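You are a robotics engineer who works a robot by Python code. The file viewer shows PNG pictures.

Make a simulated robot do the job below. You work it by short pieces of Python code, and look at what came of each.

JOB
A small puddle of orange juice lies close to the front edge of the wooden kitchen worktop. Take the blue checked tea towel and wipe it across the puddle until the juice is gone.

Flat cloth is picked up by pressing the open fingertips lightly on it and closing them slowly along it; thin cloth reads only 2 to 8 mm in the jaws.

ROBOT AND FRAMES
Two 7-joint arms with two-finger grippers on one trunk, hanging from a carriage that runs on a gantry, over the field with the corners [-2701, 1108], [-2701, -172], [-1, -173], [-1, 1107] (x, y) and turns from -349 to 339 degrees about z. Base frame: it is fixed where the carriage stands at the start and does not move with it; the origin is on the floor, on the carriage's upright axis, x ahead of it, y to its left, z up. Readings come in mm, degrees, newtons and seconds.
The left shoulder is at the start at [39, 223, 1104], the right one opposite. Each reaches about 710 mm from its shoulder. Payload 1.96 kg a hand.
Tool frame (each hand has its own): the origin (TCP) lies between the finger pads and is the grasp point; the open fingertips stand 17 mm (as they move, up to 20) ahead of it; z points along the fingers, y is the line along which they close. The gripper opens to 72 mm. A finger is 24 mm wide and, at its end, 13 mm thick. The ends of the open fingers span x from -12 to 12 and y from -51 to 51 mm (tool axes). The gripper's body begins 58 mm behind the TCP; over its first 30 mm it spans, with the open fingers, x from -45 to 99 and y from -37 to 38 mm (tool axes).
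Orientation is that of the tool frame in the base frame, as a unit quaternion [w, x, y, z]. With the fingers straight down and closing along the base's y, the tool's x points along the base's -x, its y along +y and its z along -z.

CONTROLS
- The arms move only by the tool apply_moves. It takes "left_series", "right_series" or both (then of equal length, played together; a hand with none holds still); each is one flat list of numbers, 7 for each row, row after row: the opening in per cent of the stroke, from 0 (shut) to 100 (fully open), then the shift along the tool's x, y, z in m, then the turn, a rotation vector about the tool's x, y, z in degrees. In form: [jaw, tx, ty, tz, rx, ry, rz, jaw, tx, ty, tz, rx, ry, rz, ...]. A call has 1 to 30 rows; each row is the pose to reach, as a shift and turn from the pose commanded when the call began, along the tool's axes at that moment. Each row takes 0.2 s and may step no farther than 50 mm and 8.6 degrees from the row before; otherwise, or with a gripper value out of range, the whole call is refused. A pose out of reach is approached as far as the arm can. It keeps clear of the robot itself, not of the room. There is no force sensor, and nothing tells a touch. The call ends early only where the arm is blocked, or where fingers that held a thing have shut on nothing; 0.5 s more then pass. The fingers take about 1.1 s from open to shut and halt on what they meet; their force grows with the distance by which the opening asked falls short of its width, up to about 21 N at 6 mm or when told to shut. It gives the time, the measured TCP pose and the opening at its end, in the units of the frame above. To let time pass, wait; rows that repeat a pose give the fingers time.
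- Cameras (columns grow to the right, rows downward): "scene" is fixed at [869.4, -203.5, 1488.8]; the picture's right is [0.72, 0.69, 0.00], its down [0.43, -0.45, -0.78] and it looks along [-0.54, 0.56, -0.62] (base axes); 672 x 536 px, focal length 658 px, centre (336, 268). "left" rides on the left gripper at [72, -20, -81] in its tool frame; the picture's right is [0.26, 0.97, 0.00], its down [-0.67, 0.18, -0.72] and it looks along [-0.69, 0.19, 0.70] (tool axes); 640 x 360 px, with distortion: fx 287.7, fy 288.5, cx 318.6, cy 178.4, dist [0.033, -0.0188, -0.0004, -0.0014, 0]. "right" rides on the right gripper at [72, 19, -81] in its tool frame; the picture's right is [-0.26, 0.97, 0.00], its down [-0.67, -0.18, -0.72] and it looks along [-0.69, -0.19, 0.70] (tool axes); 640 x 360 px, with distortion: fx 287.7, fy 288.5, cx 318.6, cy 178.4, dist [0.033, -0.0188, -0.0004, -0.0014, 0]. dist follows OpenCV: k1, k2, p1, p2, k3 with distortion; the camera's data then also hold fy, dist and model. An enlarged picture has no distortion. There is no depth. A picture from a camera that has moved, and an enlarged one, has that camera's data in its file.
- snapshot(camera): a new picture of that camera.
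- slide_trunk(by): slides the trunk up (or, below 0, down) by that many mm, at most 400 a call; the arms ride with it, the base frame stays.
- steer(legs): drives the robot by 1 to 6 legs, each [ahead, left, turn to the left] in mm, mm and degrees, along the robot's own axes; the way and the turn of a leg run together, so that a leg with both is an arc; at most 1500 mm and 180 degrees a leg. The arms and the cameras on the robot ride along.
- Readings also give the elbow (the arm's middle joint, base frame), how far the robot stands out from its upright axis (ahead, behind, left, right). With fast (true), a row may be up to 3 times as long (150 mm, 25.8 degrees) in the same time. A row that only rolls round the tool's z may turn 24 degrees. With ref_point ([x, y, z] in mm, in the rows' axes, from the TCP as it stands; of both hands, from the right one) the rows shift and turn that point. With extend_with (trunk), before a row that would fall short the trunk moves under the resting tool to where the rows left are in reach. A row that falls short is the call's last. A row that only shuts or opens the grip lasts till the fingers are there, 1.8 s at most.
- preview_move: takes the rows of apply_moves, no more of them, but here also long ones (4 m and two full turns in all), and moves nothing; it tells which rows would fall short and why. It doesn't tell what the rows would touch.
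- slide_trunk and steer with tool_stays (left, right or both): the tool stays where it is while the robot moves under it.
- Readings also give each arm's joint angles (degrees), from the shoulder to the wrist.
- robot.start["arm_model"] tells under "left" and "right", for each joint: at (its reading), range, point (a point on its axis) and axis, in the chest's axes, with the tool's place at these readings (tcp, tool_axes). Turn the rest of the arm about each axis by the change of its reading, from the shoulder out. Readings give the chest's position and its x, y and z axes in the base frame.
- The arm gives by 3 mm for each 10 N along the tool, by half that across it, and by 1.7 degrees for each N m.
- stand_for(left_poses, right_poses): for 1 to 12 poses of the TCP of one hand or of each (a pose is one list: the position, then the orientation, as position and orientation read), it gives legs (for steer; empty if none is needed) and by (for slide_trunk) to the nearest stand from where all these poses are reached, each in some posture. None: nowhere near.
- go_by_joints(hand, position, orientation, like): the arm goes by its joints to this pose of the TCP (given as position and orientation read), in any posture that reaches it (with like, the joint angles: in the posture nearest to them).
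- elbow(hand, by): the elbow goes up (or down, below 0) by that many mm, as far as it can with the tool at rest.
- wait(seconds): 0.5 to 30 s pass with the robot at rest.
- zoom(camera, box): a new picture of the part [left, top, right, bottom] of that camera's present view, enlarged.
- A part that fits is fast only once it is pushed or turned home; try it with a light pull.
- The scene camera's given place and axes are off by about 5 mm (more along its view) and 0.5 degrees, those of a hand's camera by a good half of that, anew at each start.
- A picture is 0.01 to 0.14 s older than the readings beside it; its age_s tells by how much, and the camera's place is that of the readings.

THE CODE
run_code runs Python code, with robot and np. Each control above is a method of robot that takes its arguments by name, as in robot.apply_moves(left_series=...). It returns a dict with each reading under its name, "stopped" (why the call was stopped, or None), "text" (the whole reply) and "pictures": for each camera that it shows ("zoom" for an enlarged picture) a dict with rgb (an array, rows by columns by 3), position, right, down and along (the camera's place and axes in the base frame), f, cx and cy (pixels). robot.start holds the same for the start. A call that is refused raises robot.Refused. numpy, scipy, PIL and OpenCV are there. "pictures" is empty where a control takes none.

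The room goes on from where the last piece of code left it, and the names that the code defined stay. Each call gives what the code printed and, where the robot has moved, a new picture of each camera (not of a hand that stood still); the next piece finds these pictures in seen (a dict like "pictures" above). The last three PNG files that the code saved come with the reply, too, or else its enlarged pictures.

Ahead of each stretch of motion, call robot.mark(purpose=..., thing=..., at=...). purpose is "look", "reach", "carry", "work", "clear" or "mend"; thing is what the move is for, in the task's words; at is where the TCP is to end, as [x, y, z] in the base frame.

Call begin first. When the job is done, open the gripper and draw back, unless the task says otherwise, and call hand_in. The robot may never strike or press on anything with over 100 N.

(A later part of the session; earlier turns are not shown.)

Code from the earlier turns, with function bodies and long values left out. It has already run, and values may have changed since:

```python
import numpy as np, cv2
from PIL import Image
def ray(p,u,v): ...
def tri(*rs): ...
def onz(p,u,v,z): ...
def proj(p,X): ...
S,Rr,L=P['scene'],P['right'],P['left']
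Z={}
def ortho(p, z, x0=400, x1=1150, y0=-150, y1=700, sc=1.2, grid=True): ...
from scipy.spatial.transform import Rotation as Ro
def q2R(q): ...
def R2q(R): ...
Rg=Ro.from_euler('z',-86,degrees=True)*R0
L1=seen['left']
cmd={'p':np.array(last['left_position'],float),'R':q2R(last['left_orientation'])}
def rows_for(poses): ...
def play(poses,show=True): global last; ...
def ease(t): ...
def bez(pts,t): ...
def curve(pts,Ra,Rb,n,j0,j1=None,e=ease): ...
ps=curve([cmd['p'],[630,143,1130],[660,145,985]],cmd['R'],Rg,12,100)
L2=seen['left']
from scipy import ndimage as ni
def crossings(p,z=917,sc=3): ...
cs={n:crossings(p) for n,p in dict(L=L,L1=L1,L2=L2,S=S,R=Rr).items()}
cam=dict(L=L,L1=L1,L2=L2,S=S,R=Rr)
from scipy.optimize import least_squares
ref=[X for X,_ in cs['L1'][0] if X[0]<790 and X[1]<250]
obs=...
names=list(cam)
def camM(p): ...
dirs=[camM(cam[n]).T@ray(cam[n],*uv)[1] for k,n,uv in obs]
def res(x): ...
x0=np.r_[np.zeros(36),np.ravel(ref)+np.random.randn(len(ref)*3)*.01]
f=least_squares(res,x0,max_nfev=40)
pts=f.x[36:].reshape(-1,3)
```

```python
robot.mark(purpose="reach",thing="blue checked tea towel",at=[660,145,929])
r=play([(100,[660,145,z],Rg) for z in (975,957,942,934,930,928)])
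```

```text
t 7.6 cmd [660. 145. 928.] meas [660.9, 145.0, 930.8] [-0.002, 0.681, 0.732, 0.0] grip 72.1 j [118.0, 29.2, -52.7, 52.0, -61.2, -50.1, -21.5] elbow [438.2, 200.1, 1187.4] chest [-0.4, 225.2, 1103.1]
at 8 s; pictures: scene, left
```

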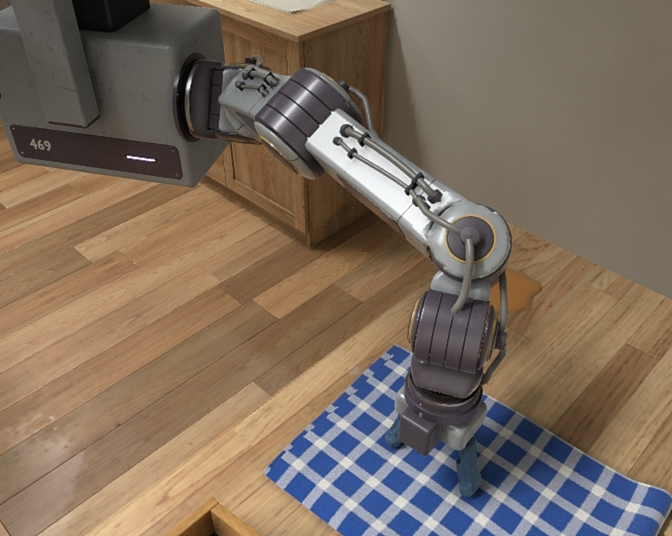

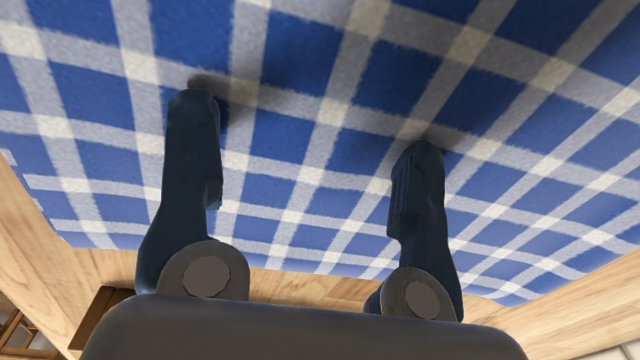

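```python
L3=seen['left']
robot.zoom(camera='scene',box=[370,400,510,512]);robot.zoom(camera='left',box=[140,40,480,230])
c3,_=crossings(L3,914.5)
m=f.x[:6];M=camM(L3);L3c=dict(L3);L3c['position']=L3['position']+M@m[:3];M2=M@Ro.from_rotvec(m[3:],degrees=True).as_matrix()
L3c['right'],L3c['down'],L3c['along']=M2.T
for X,uv in c3:
    Y=onz(L3c,*uv,914.5);d=np.linalg.norm(pts[:,:2]-Y[:2],axis=1);i=d.argmin()
    if d[i]<10:print(Y,(Y-pts[i]).round(1))
```

```text
[769.4 130.2 914.5] [ 1.6 -0.2  1.4]
[767.5 163.9 914.5] [ 2.5 -0.7  0.4]
[765.9 197.6 914.5] [ 1.7 -0.6 -0.2]
[734.5 162.  914.5] [ 3.6 -1.  -0.2]
[704.6  57.5 914.5] [ 2.6 -2.7 -0.8]
[702.6  92.6 914.5] [ 1.8 -1.1  0.5]
[701.  126.1 914.5] [ 1.3 -2.1  0.2]
[669.7  52.5 914.5] [ 2.  -4.7 -1.5]
[668.3  89.8 914.5] [ 1.4 -1.   0.4]
[667.7 122.9 914.5] [ 1.8 -2.3  0.3]
[665.7 156.8 914.5] [ 1.8 -2.2 -0.1]
[636.5  55.9 914.5] [ 2.2  0.7 -0.9]
[636.1  87.7 914.5] [ 3.1 -0.7  0.2]
[634.4 120.4 914.5] [ 1.9 -2.   0.4]
[597.6 152.6 914.5] [ 0.6 -0.8 -0.2]
[597.7 118.3 914.5] [-0.2 -2.2  0.7]
[597.1  85.2 914.5] [-1.8 -0.9  0. ]
[565.2  44.3 914.5] [-1.4 -5.5 -2.3]
[564.1  79.8 914.5] [-0.9 -3.7 -1.8]
[563.6 149.4 914.5] [-0.5 -1.6  0.3]
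[563.7 115.1 914.5] [-0.7 -2.4 -1.6]
at 8 s; pictures: 021_zoom.png, 022_zoom.png
```

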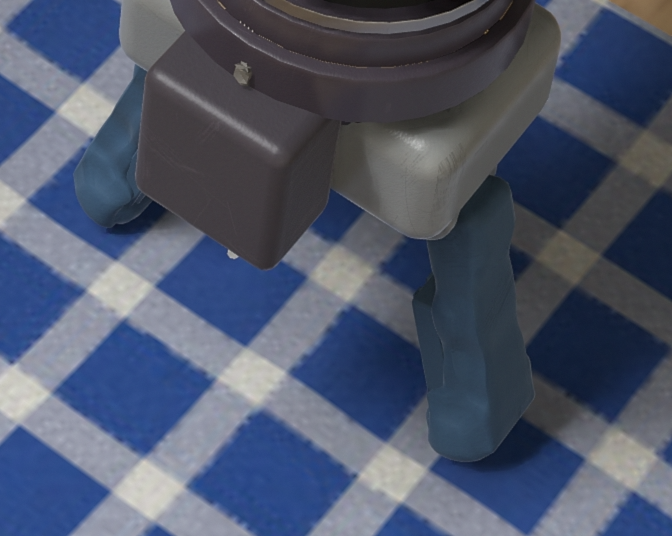

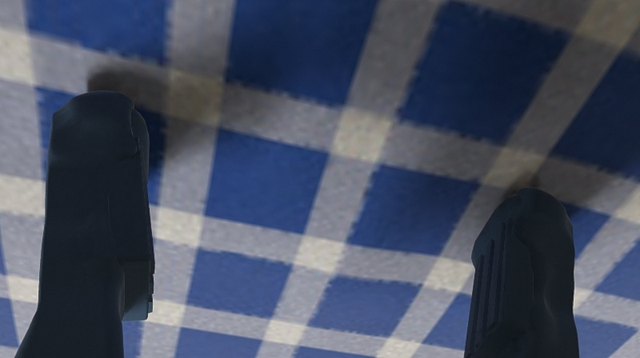

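```python
robot.mark(purpose="reach",thing="blue checked tea towel",at=[660,145,930])
r=play([(j,[660,145,927.3],Rg) for j in (92,84,76,68,60,52,44,36,28,20,10,0)])
```

```text
t 12.7 cmd [660.  145.  927.3] meas [661.4, 145.4, 932.8] [0.003, 0.684, 0.729, 0.001] grip 10.1 j [118.1, 28.5, -53.6, 52.9, -61.4, -48.8, -22.1] elbow [436.8, 199.2, 1192.8] chest [-1.3, 224.2, 1105.2]
at 13 s; pictures: scene, left
```

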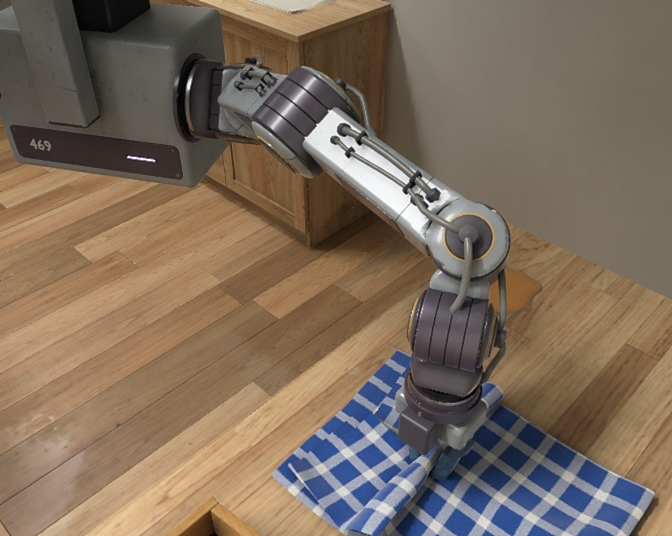

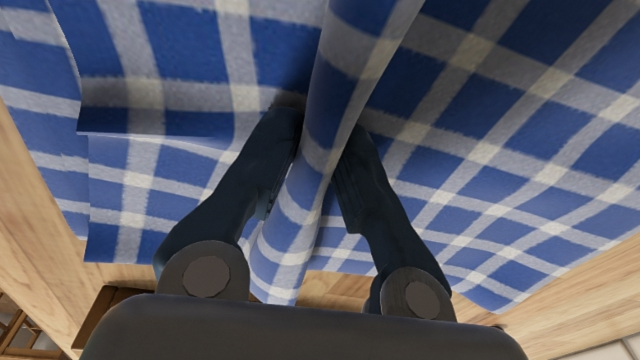

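```python
Image.fromarray(ortho(seen['scene'],914,430,900,-60,620,1.5)).save('o.png')
a=robot.zoom(camera='scene',box=[265,340,520,536])['pictures']['zoom'];b=robot.zoom(camera='left',box=[0,0,400,320])['pictures']['zoom']
Image.fromarray(a['rgb']).save('a.png');Image.fromarray(b['rgb']).resize((1280,720),Image.LANCZOS).save('b.png')
```

```text
at 13 s; pictures: o.png, a.png, b.png
```

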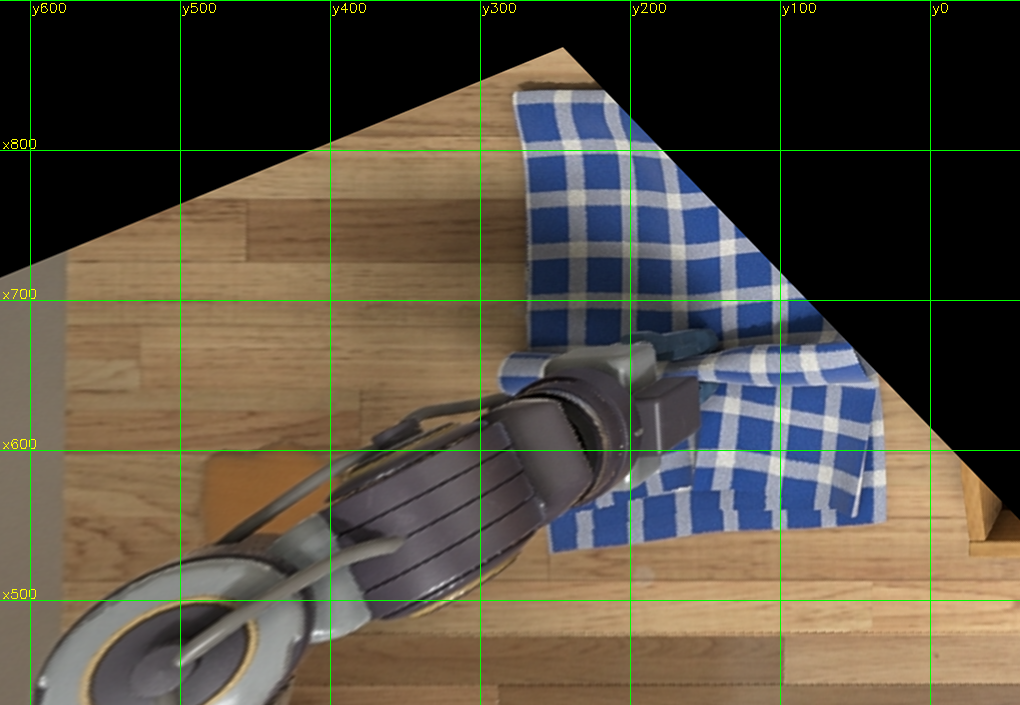

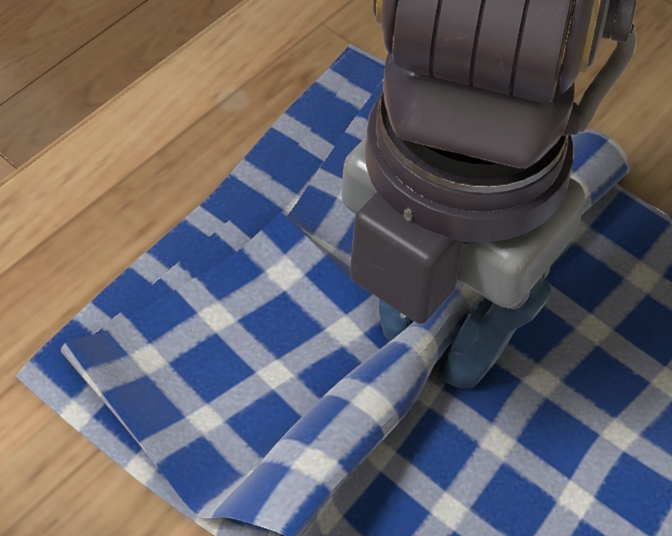

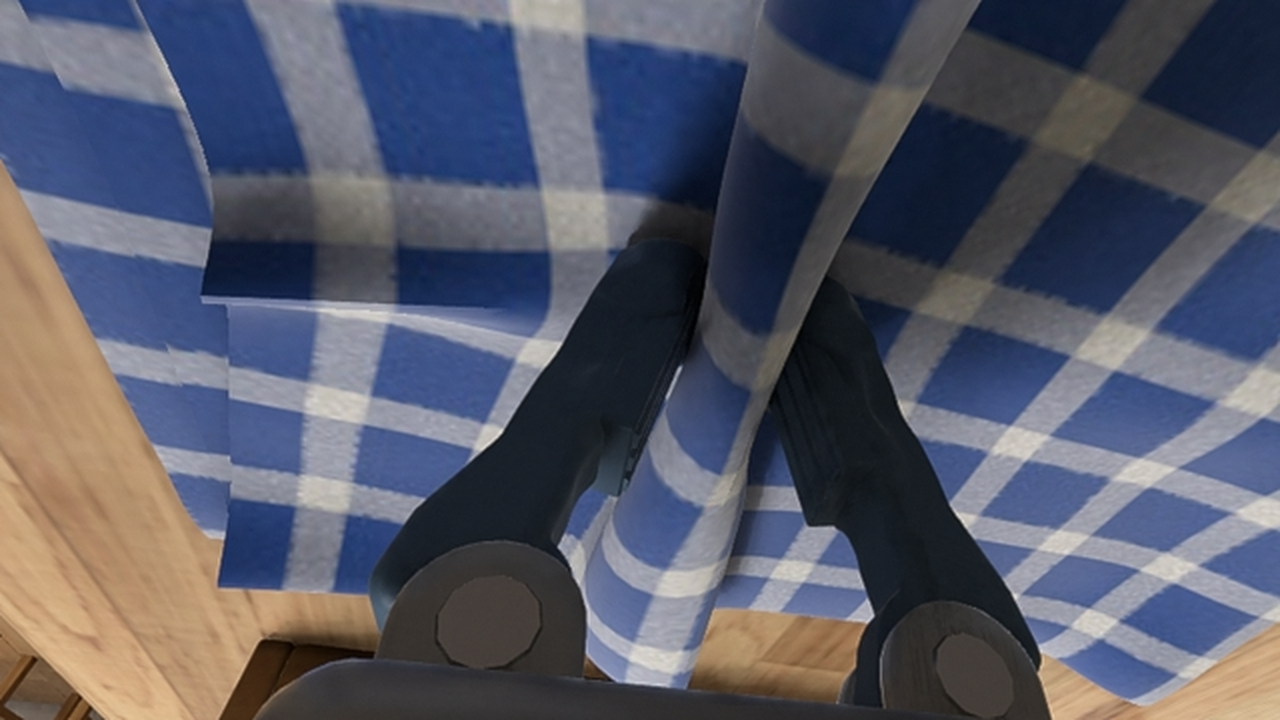

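```python
def fix(p,e):
    M=camM(p);q=dict(p);q['position']=p['position']+M@e[:3];q['right'],q['down'],q['along']=(M@Ro.from_rotvec(e[3:],degrees=True).as_matrix()).T;return q
eS=f.x[6:36].reshape(5,6)[3];eL=f.x[:6]
Za=fix(Z['a'],eS)
print([onz(Za,u,v,910)[:2].tolist() for u,v in [(272,274),(175,355),(185,430),(280,468),(372,440),(428,357),(281,92)]])
robot.mark(purpose="carry",thing="blue checked tea towel",at=[560,262,932])
ps=curve([cmd['p'],[655,150,965],[565,215,960],[560,262,931]],Rg,Rg,10,0)
r=play(ps)
```

```text
[[536.4, 474.2], [537.1, 416.0], [560.3, 387.7], [591.5, 393.6], [605.2, 424.9], [596.9, 472.8], [479.4, 568.2]]
t 15.1 cmd [560. 262. 931.] meas [560.4, 261.4, 933.8] [0.003, 0.684, 0.73, 0.0] grip 9.5 j [121.4, 11.2, -80.4, 104.9, -66.2, -25.4, -54.9] elbow [385.5, 150.7, 1233.7] chest [-1.5, 223.0, 1105.8]
at 15 s; pictures: scene, left
```

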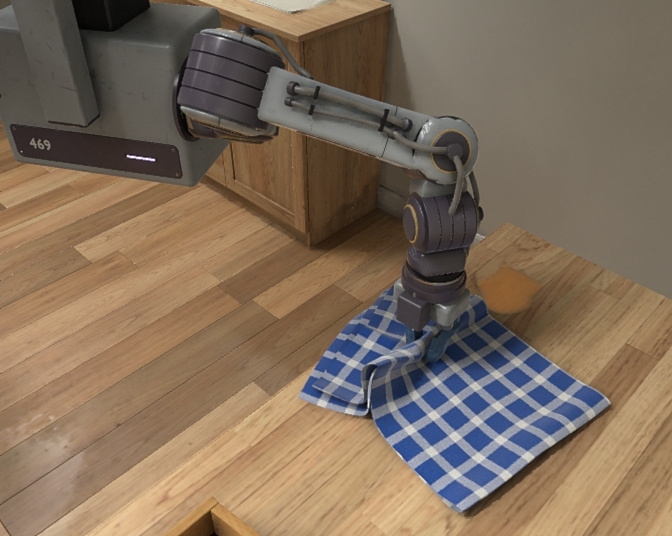

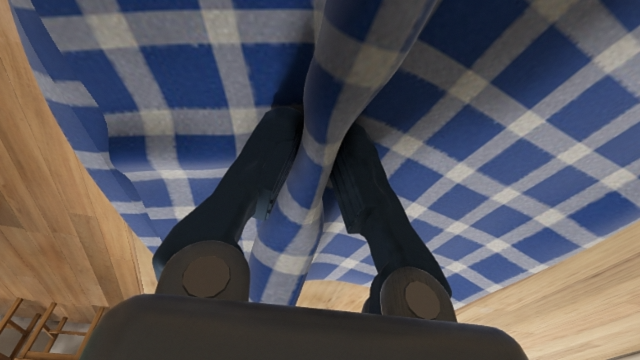

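```python
def trap(t,a=0.2):
    v=1/(1-a)
    return v*t*t/(2*a) if t<a else (1-v*(1-t)**2/(2*a) if t>1-a else v*(t-a/2))
robot.mark(purpose="work",thing="puddle of orange juice",at=[566,490,932])
zw=930.0
ps=curve([[560,262,zw],[554,340,zw],[550,440,zw],[566,490,zw]],Rg,Rg,18,0,e=trap)
print(robot.preview_move(left_series=rows_for(ps))['text'])
r=play(ps)
```

```text
every row is in reach
t 19.0 cmd [566. 490. 930.] meas [566.8, 489.5, 932.8] [0.003, 0.684, 0.729, 0.0] grip 9.5 j [134.6, 48.4, -102.9, 85.3, -69.0, -29.3, -78.7] elbow [448.3, 315.3, 1217.9] chest [-1.5, 222.9, 1105.7]
at 19 s; pictures: scene, left
```

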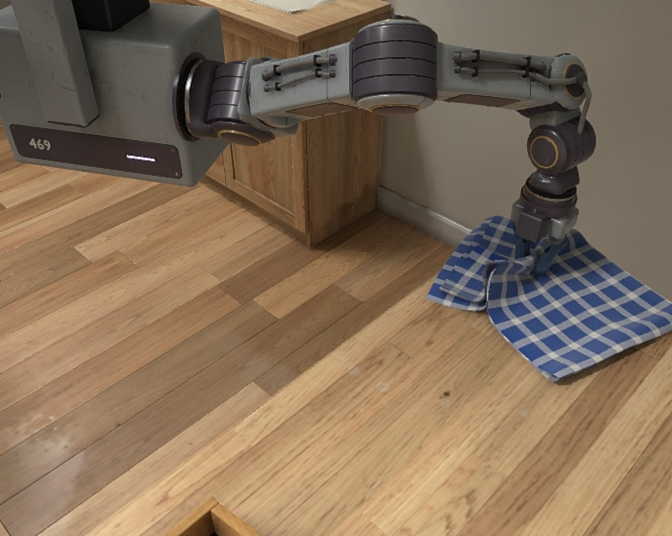

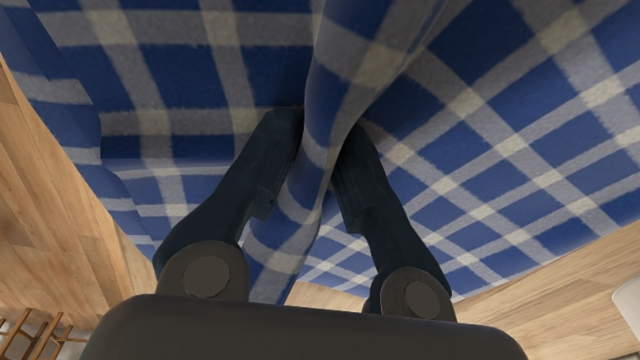

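```python
robot.mark(purpose="work",thing="puddle of orange juice",at=[580,250,932])
zw=929.5
ps=curve([[566,490,930],[602,485,zw],[584,380,zw],[580,250,zw]],Rg,Rg,22,0,e=trap)
r=play(ps)
a=robot.zoom(camera='scene',box=[440,200,600,330])['pictures']['zoom']
```

```text
t 23.8 cmd [580.  250.  929.5] meas [582.6, 251.3, 933.4] [-0.001, 0.683, 0.731, 0.001] grip 9.5 j [123.0, 13.8, -76.7, 97.9, -63.4, -28.8, -50.6] elbow [391.5, 160.4, 1233.3] chest [-1.1, 224.0, 1103.4]
at 24 s; pictures: scene, left, 033_zoom.png
```

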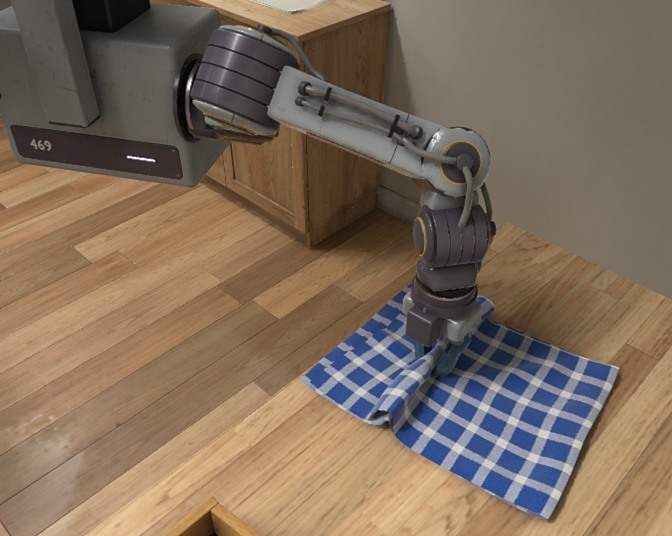

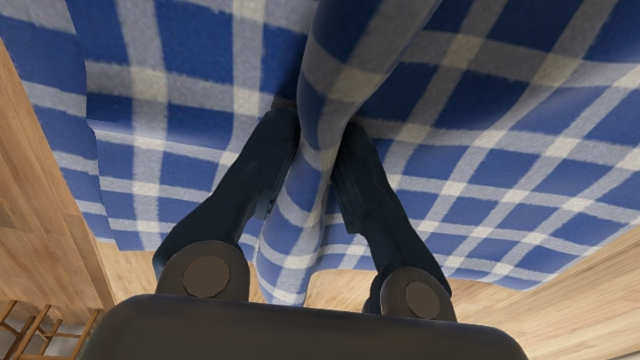

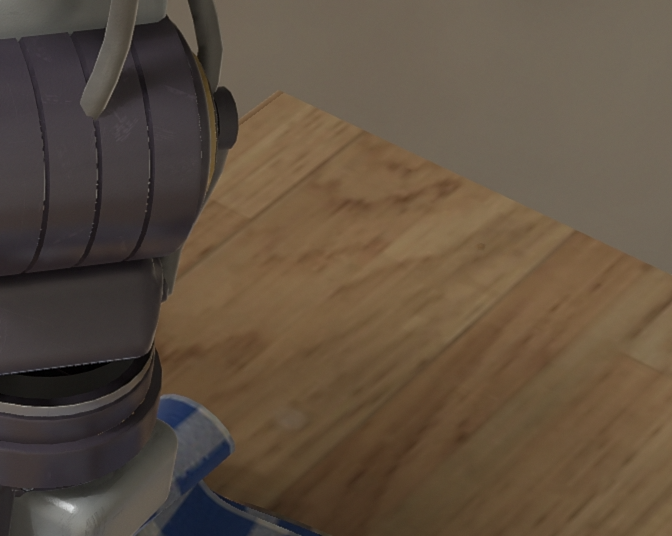

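```python
A=Z['a']['rgb'].astype(float);B=a['rgb'].astype(float)
def chroma(I): I=ni.gaussian_filter(I,(2,2,0)); return np.log(I[...,0]+1)-np.log(I[...,2]+1)
ca,cb=chroma(A),chroma(B)
vis=lambda c:np.repeat(np.clip((c-.4)*255/.9,0,255)[...,None],3,2)
Image.fromarray(np.vstack([np.clip(np.hstack([A,B])*1.5,0,255),np.hstack([vis(ca),vis(cb)])]).astype('u1')).save('cmp.png')
z=robot.zoom(camera='scene',box=[470,245,582,335])['pictures']['zoom']
Image.fromarray(np.clip((z['rgb'].astype(float)-20)*1.8,0,255).astype('u1')).save('z.png')
```

```text
at 24 s; pictures: cmp.png, z.png
```

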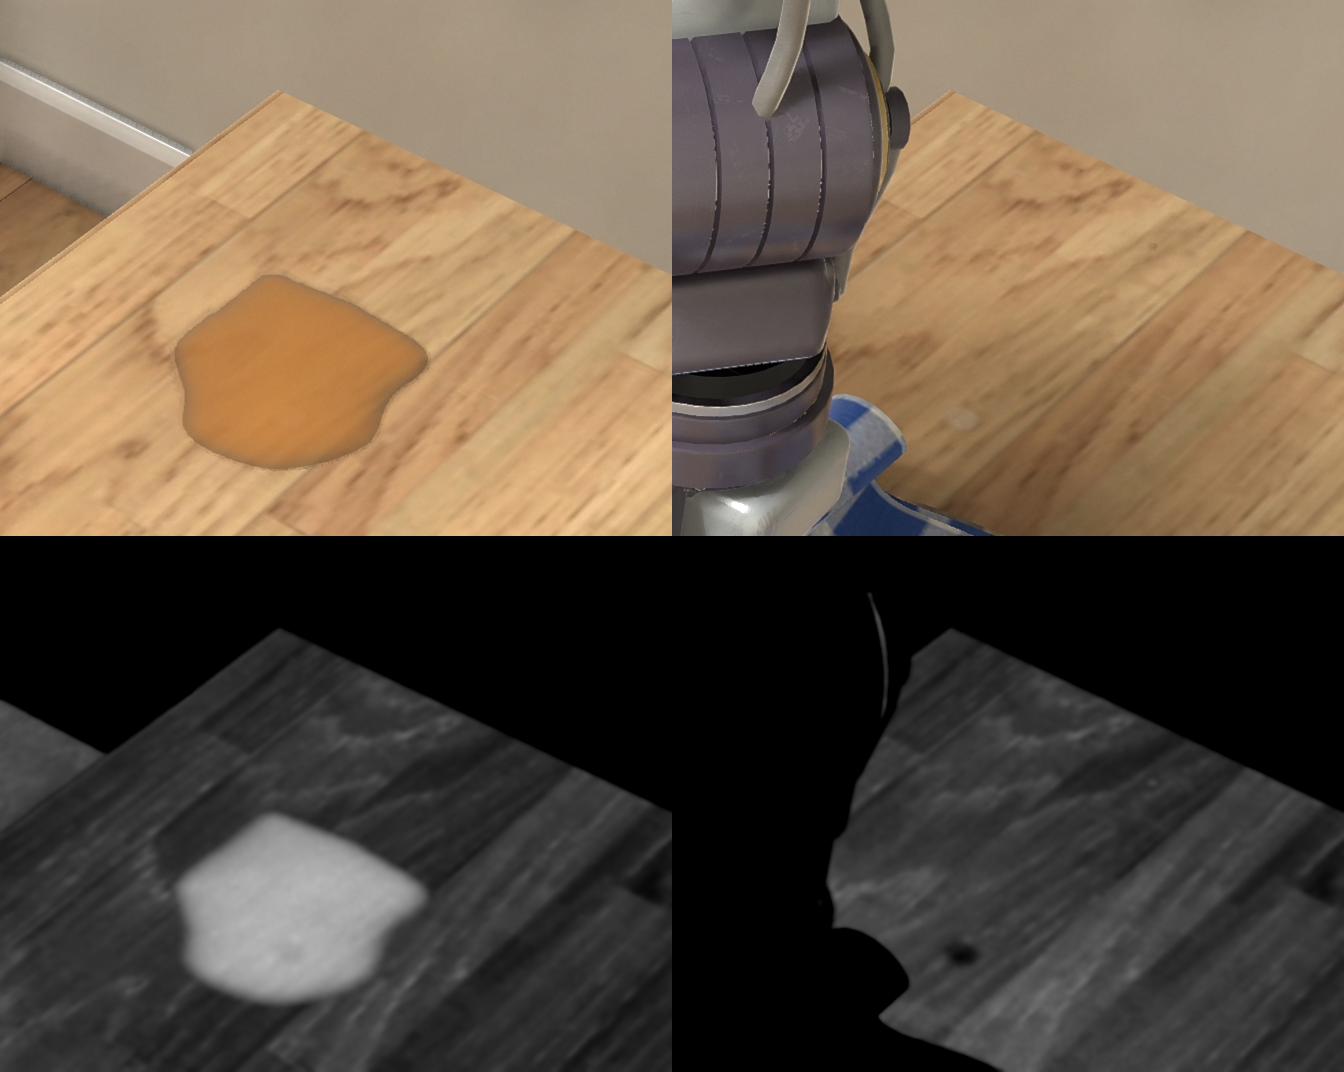

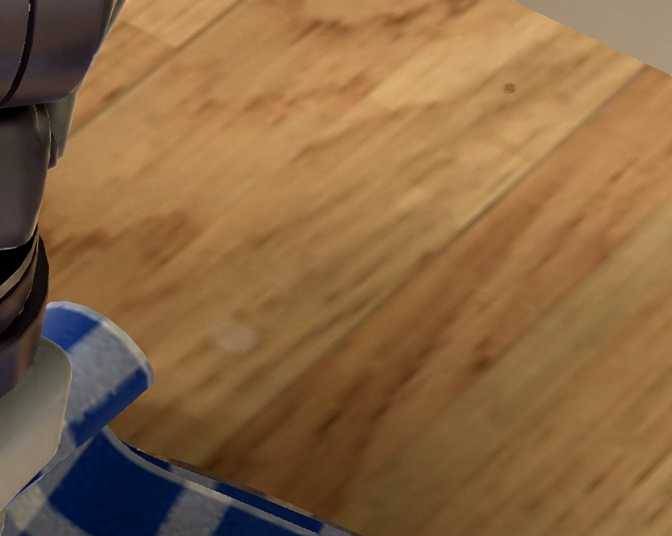

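```python
cr=lambda I:cv2.resize(np.clip((I[196:296,431:531]-30)*2,0,255).astype('u1'),(600,600),interpolation=cv2.INTER_CUBIC)
Image.fromarray(np.hstack([cr(A),cr(B)])).save('cmp.png')
D=np.log(ni.gaussian_filter(B,(1,1,0))+1)-np.log(ni.gaussian_filter(A,(1,1,0))+1)
D=D-ni.median_filter(D[::4,::4],(9,9,1)).repeat(4,0).repeat(4,1)
Image.fromarray(np.clip(128+D*900,0,255).astype('u1')).save('d.png')
print(onz(Za,481,246,910), onz(fix(S,eS),445,394,910))
z=robot.zoom(camera='scene',box=[545,250,575,274])['pictures']['zoom']
Image.fromarray(np.clip((z['rgb'].astype(float)-20)*1.8,0,255).astype('u1')).save('z.png')
```

```text
[579.4 537.4 910. ] [615.3 231.5 910. ]
at 24 s; pictures: cmp.png, d.png, z.png
```

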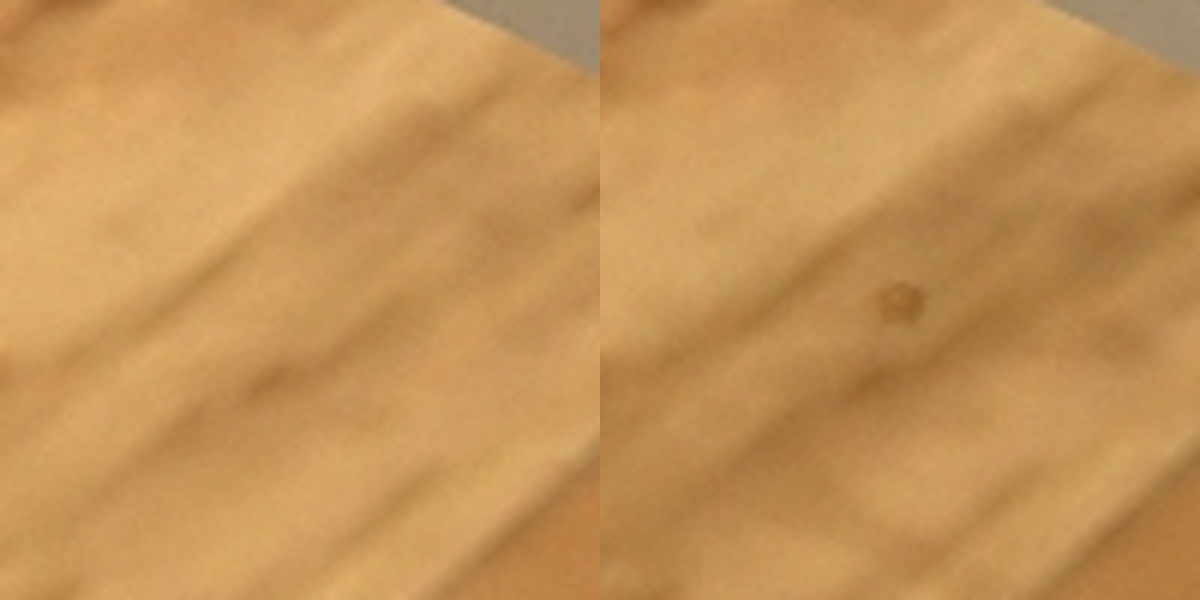

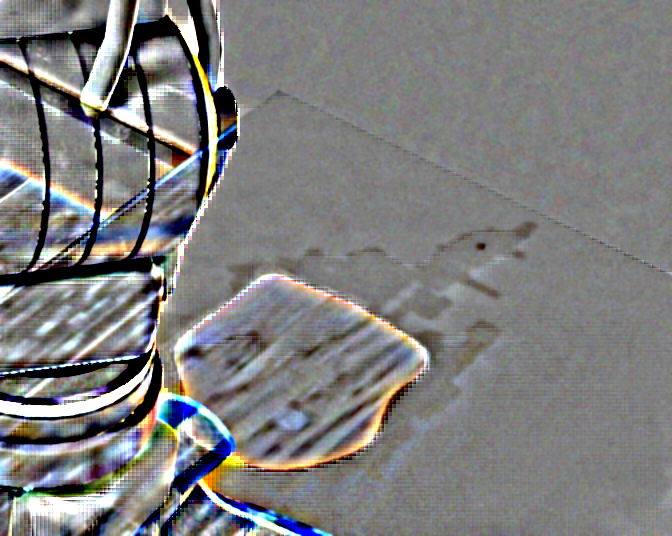

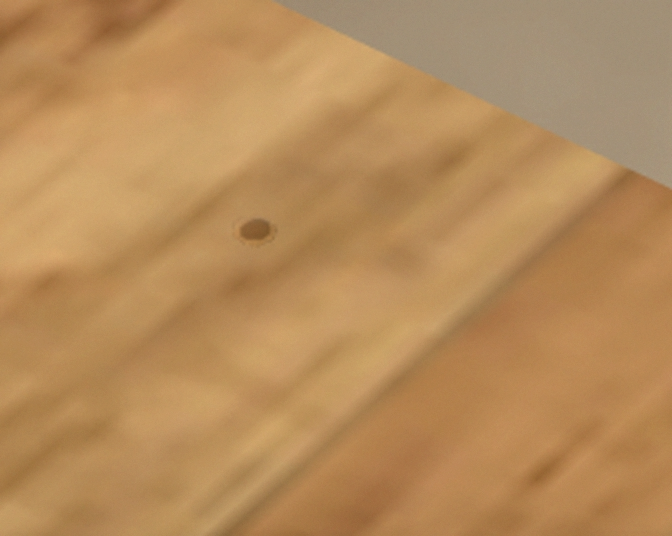

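```python
from scipy.interpolate import CubicSpline
tk=[0,5,10,13,15,17,20,25,30]
wp=np.array([[580,250],[566,345],[556,485],[560,532],[575,542],[590,532],[594,485],[592,345],[595,235]],float)
sp=CubicSpline(tk,wp,bc_type='clamped')
ps=[(0,list(sp(i))+[929.7],Rg) for i in range(1,31)]
print(np.array([p[1] for p in ps]).round(0)[:,:2].tolist())
pv=robot.preview_move(left_series=rows_for(ps))['text'];print(pv)
if 'every row is in reach' in pv:
    robot.mark(purpose="work",thing="puddle of orange juice",at=[595,235,932])
    r=play(ps)
    a2=robot.zoom(camera='scene',box=[440,200,600,330])['pictures']['zoom']
    B2=a2['rgb'].astype(float)
    def dif(B,A):
        D=np.log(ni.gaussian_filter(B,(1,1,0))+1)-np.log(ni.gaussian_filter(A,(1,1,0))+1)
        D=D-ni.median_filter(D[::4,::4],(25,25,1)).repeat(4,0).repeat(4,1)
        return np.clip(128+D*900,0,255)
    Image.fromarray(np.hstack([np.clip(B2*1.5,0,255),dif(B2,A)]).astype('u1')).save('cmp.png')
```

```text
[[579.0, 255.0], [577.0, 269.0], [573.0, 290.0], [570.0, 316.0], [566.0, 345.0], [563.0, 375.0], [560.0, 405.0], [558.0, 434.0], [557.0, 461.0], [556.0, 485.0], [556.0, 505.0], [557.0, 520.0], [560.0, 532.0], [567.0, 539.0], [575.0, 542.0], [583.0, 539.0], [590.0, 532.0], [593.0, 520.0], [594.0, 505.0], [594.0, 485.0], [593.0, 462.0], [593.0, 436.0], [592.0, 407.0], [592.0, 377.0], [592.0, 345.0], [593.0, 313.0], [593.0, 283.0], [594.0, 258.0], [595.0, 241.0], [595.0, 235.0]]
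every row is in reach
t 30.3 cmd [595.  235.  929.7] meas [596.6, 236.2, 932.5] [-0.001, 0.683, 0.731, 0.001] grip 9.5 j [126.6, 15.7, -70.6, 93.6, -56.9, -33.2, -48.9] elbow [393.6, 172.6, 1242.0] chest [-2.2, 224.9, 1103.7]
at 30 s; pictures: scene, left, cmp.png
```

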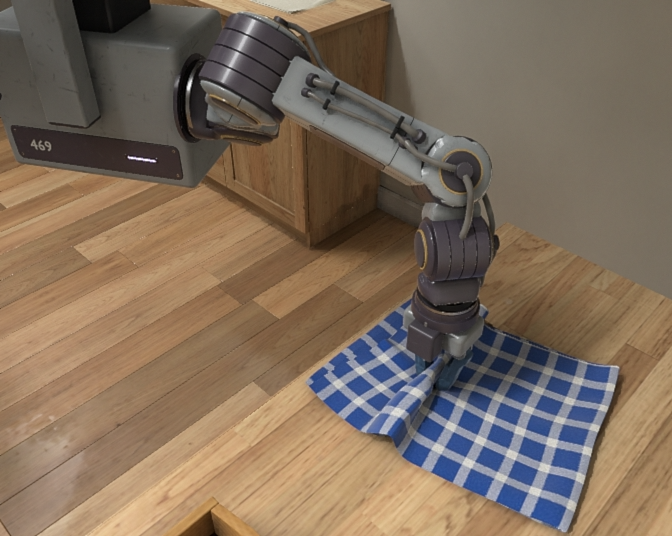

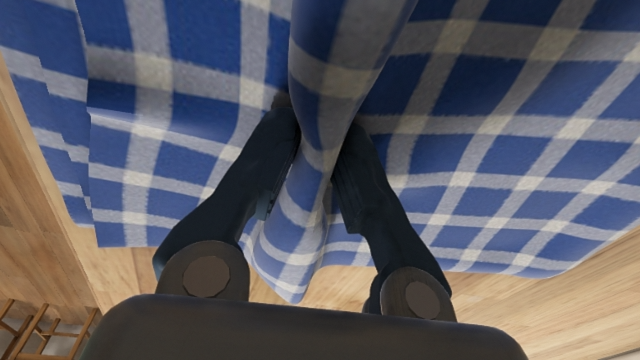

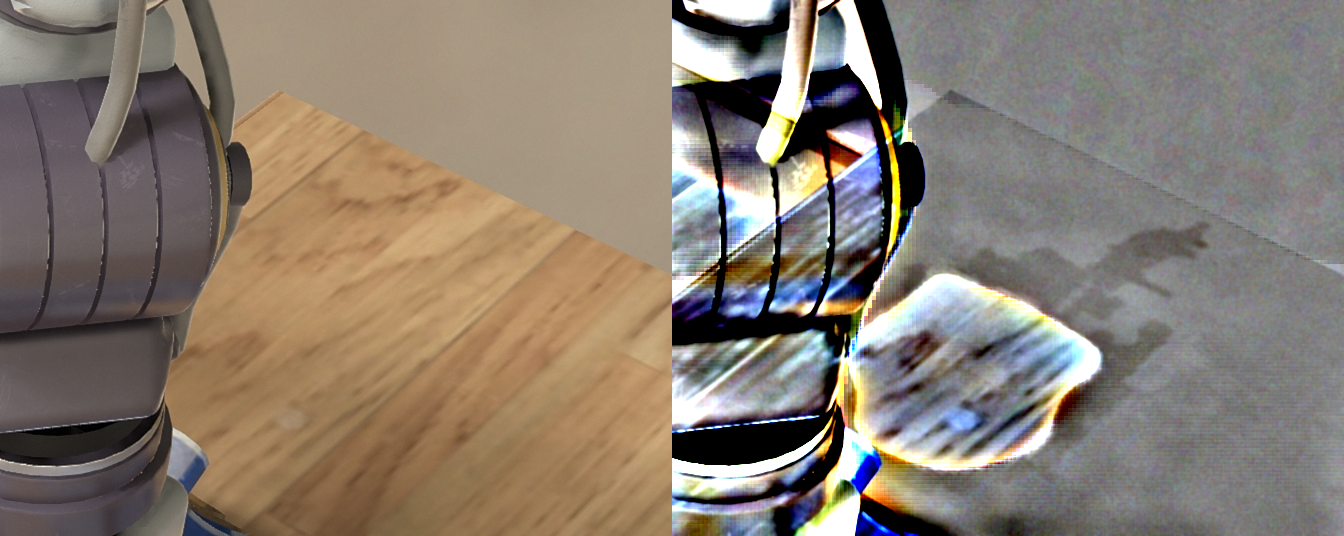

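```python
robot.mark(purpose="carry",thing="blue checked tea towel",at=[662,145,933])
ps=curve([cmd['p'],[605,215,945],[655,160,943],[662,145,931]],Rg,Rg,8,0)
r=play(ps)
```

```text
t 32.2 cmd [662. 145. 931.] meas [662.8, 145.3, 934.3] [-0.001, 0.682, 0.731, 0.0] grip 9.5 j [121.8, 28.9, -48.4, 56.5, -51.1, -53.4, -29.8] elbow [433.1, 201.4, 1202.2] chest [-2.5, 224.6, 1103.7]
at 32 s; pictures: scene, left
```

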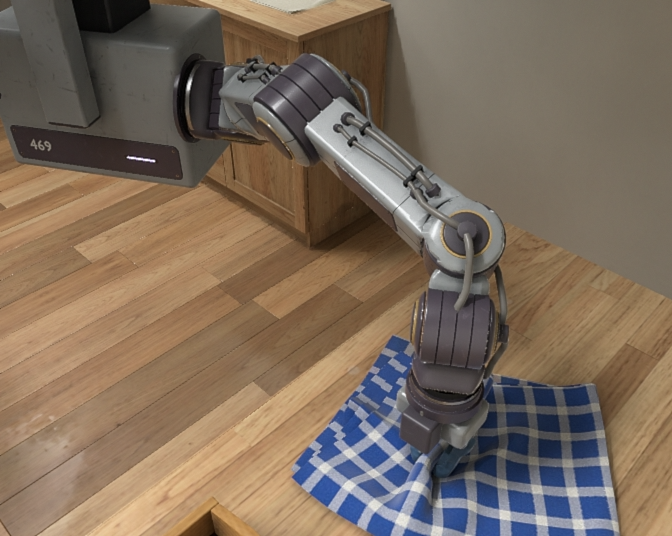

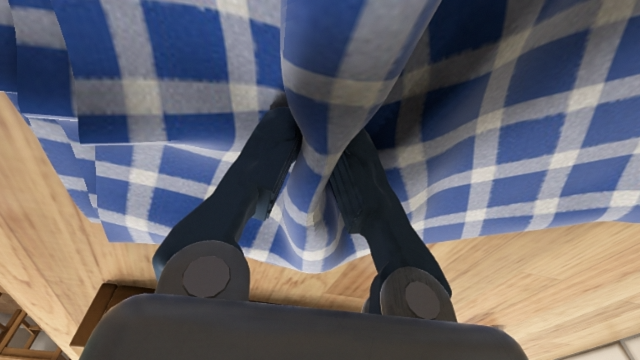

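```python
Image.fromarray(np.hstack([ortho(fix(S,eS),914,450,900,-80,420,1.3),ortho(fix(seen['scene'],eS),914,450,900,-80,420,1.3)])).save('o.png')
Image.fromarray(ortho(fix(seen['left'],eL),914,450,900,-80,420,1.3)).save('o2.png')
```

```text
at 32 s; pictures: o.png, o2.png
```

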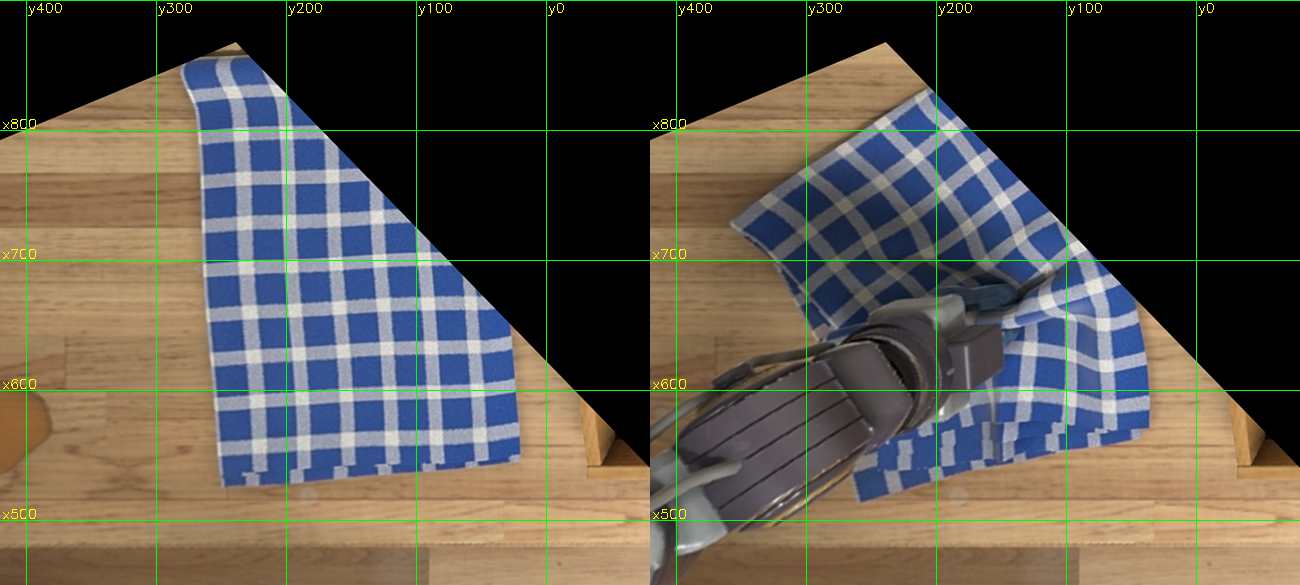

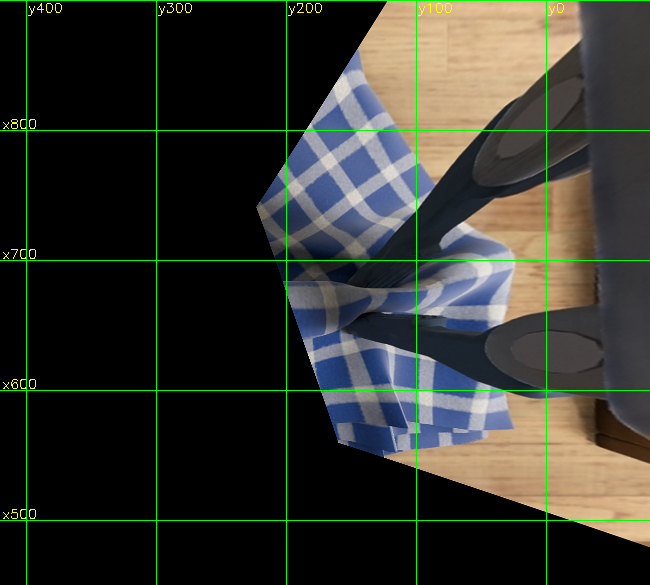

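```python
Re=Ro.from_euler('z',-14,degrees=True)*Rg
p1=[664,132,931]
psA=curve([cmd['p'],p1],Rg,Re,4,0)
psB=[(100,p1,Re)]+curve([p1,[664,132,1030],[620,140,1080],[500,150,1110]],Re,Rg,11,100)
pv=robot.preview_move(left_series=rows_for(psA+psB))['text'];print(pv)
if 'every row is in reach' in pv:
    robot.mark(purpose="carry",thing="blue checked tea towel",at=[664,132,933])
    r=play(psA)
    if r['stopped'] is None:
        robot.mark(purpose="clear",thing="blue checked tea towel",at=[500,150,1110])
        r=play(psB)
    a3=robot.zoom(camera='scene',box=[440,200,600,330])['pictures']['zoom']
    B3=a3['rgb'].astype(float)
    Image.fromarray(np.hstack([np.clip(B3*1.5,0,255),dif(B3,A)]).astype('u1')).save('cmp.png')
    sn=robot.snapshot(camera='scene')['pictures']['scene']
    Image.fromarray(np.hstack([ortho(fix(S,eS),912,430,900,-60,600,1.1,False),ortho(fix(sn,eS),912,430,900,-60,600,1.1,False)])).save('o.png')
    z=robot.zoom(camera='scene',box=[350,190,560,358])['pictures']['zoom']
    Image.fromarray(np.clip(z['rgb']*1.4,0,255).astype('u1')).save('z.png')
```

```text
every row is in reach
t 33.5 cmd [664. 132. 931.] meas [666.0, 132.1, 934.4] [-0.003, 0.764, 0.645, 0.002] grip 9.5 j [119.0, 30.0, -46.5, 50.1, -54.4, -55.5, -38.1] elbow [437.9, 198.6, 1190.2] chest [-2.6, 224.5, 1103.7]
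t 37.5 cmd [ 500.  150. 1110.] meas [500.9, 149.9, 1110.7] [0.002, 0.682, 0.731, 0.001] grip 71.5 j [152.9, -7.6, -66.7, 97.3, -68.2, -59.9, -24.3] elbow [265.6, 181.4, 1334.9] chest [-1.9, 224.1, 1103.8]
at 37 s; pictures: scene, left, cmp.png, o.png, z.png
```

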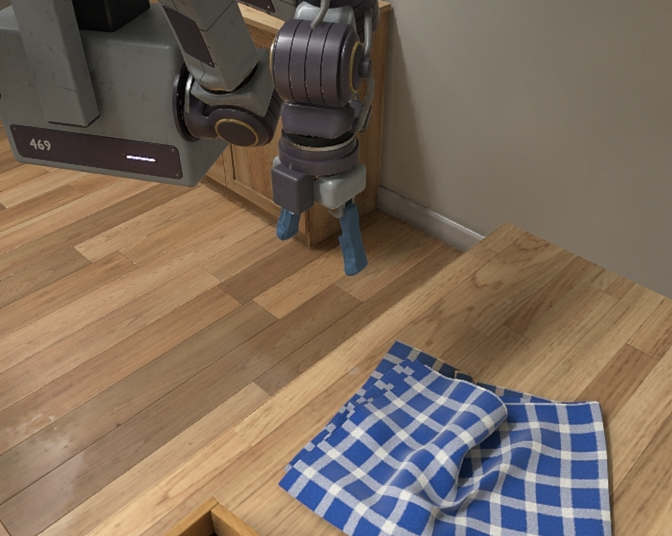

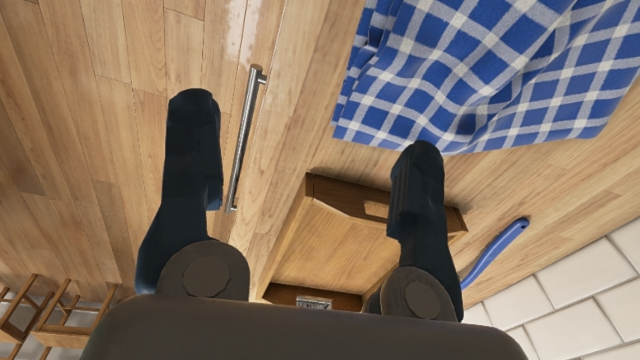

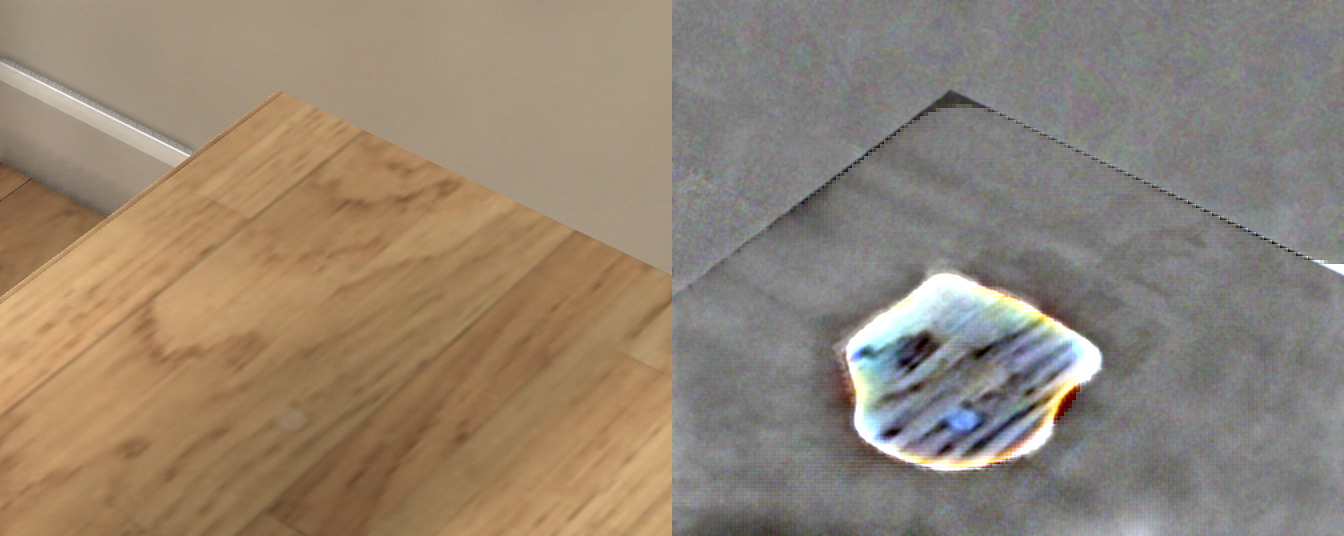

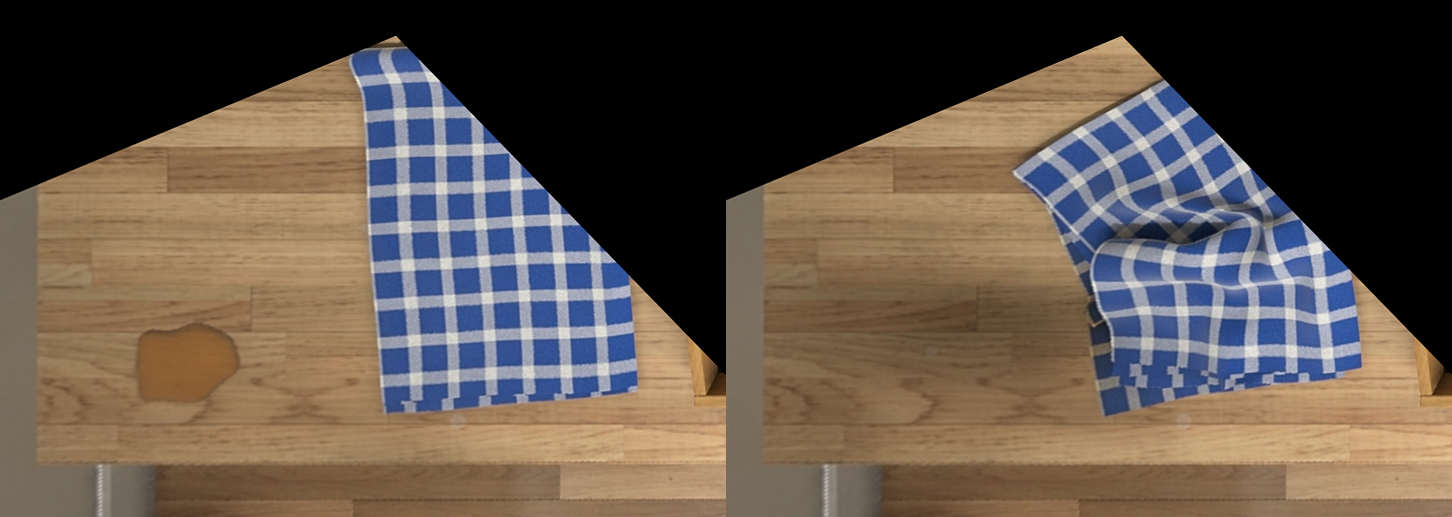

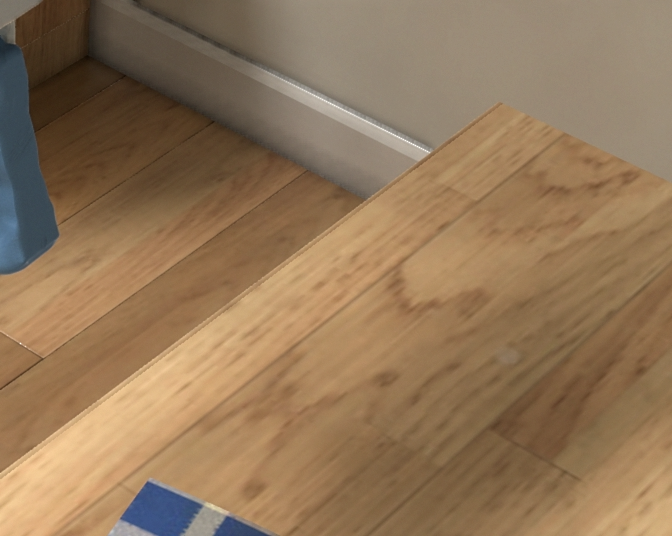

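Request:
hand_in()

```text
Handed in.
```

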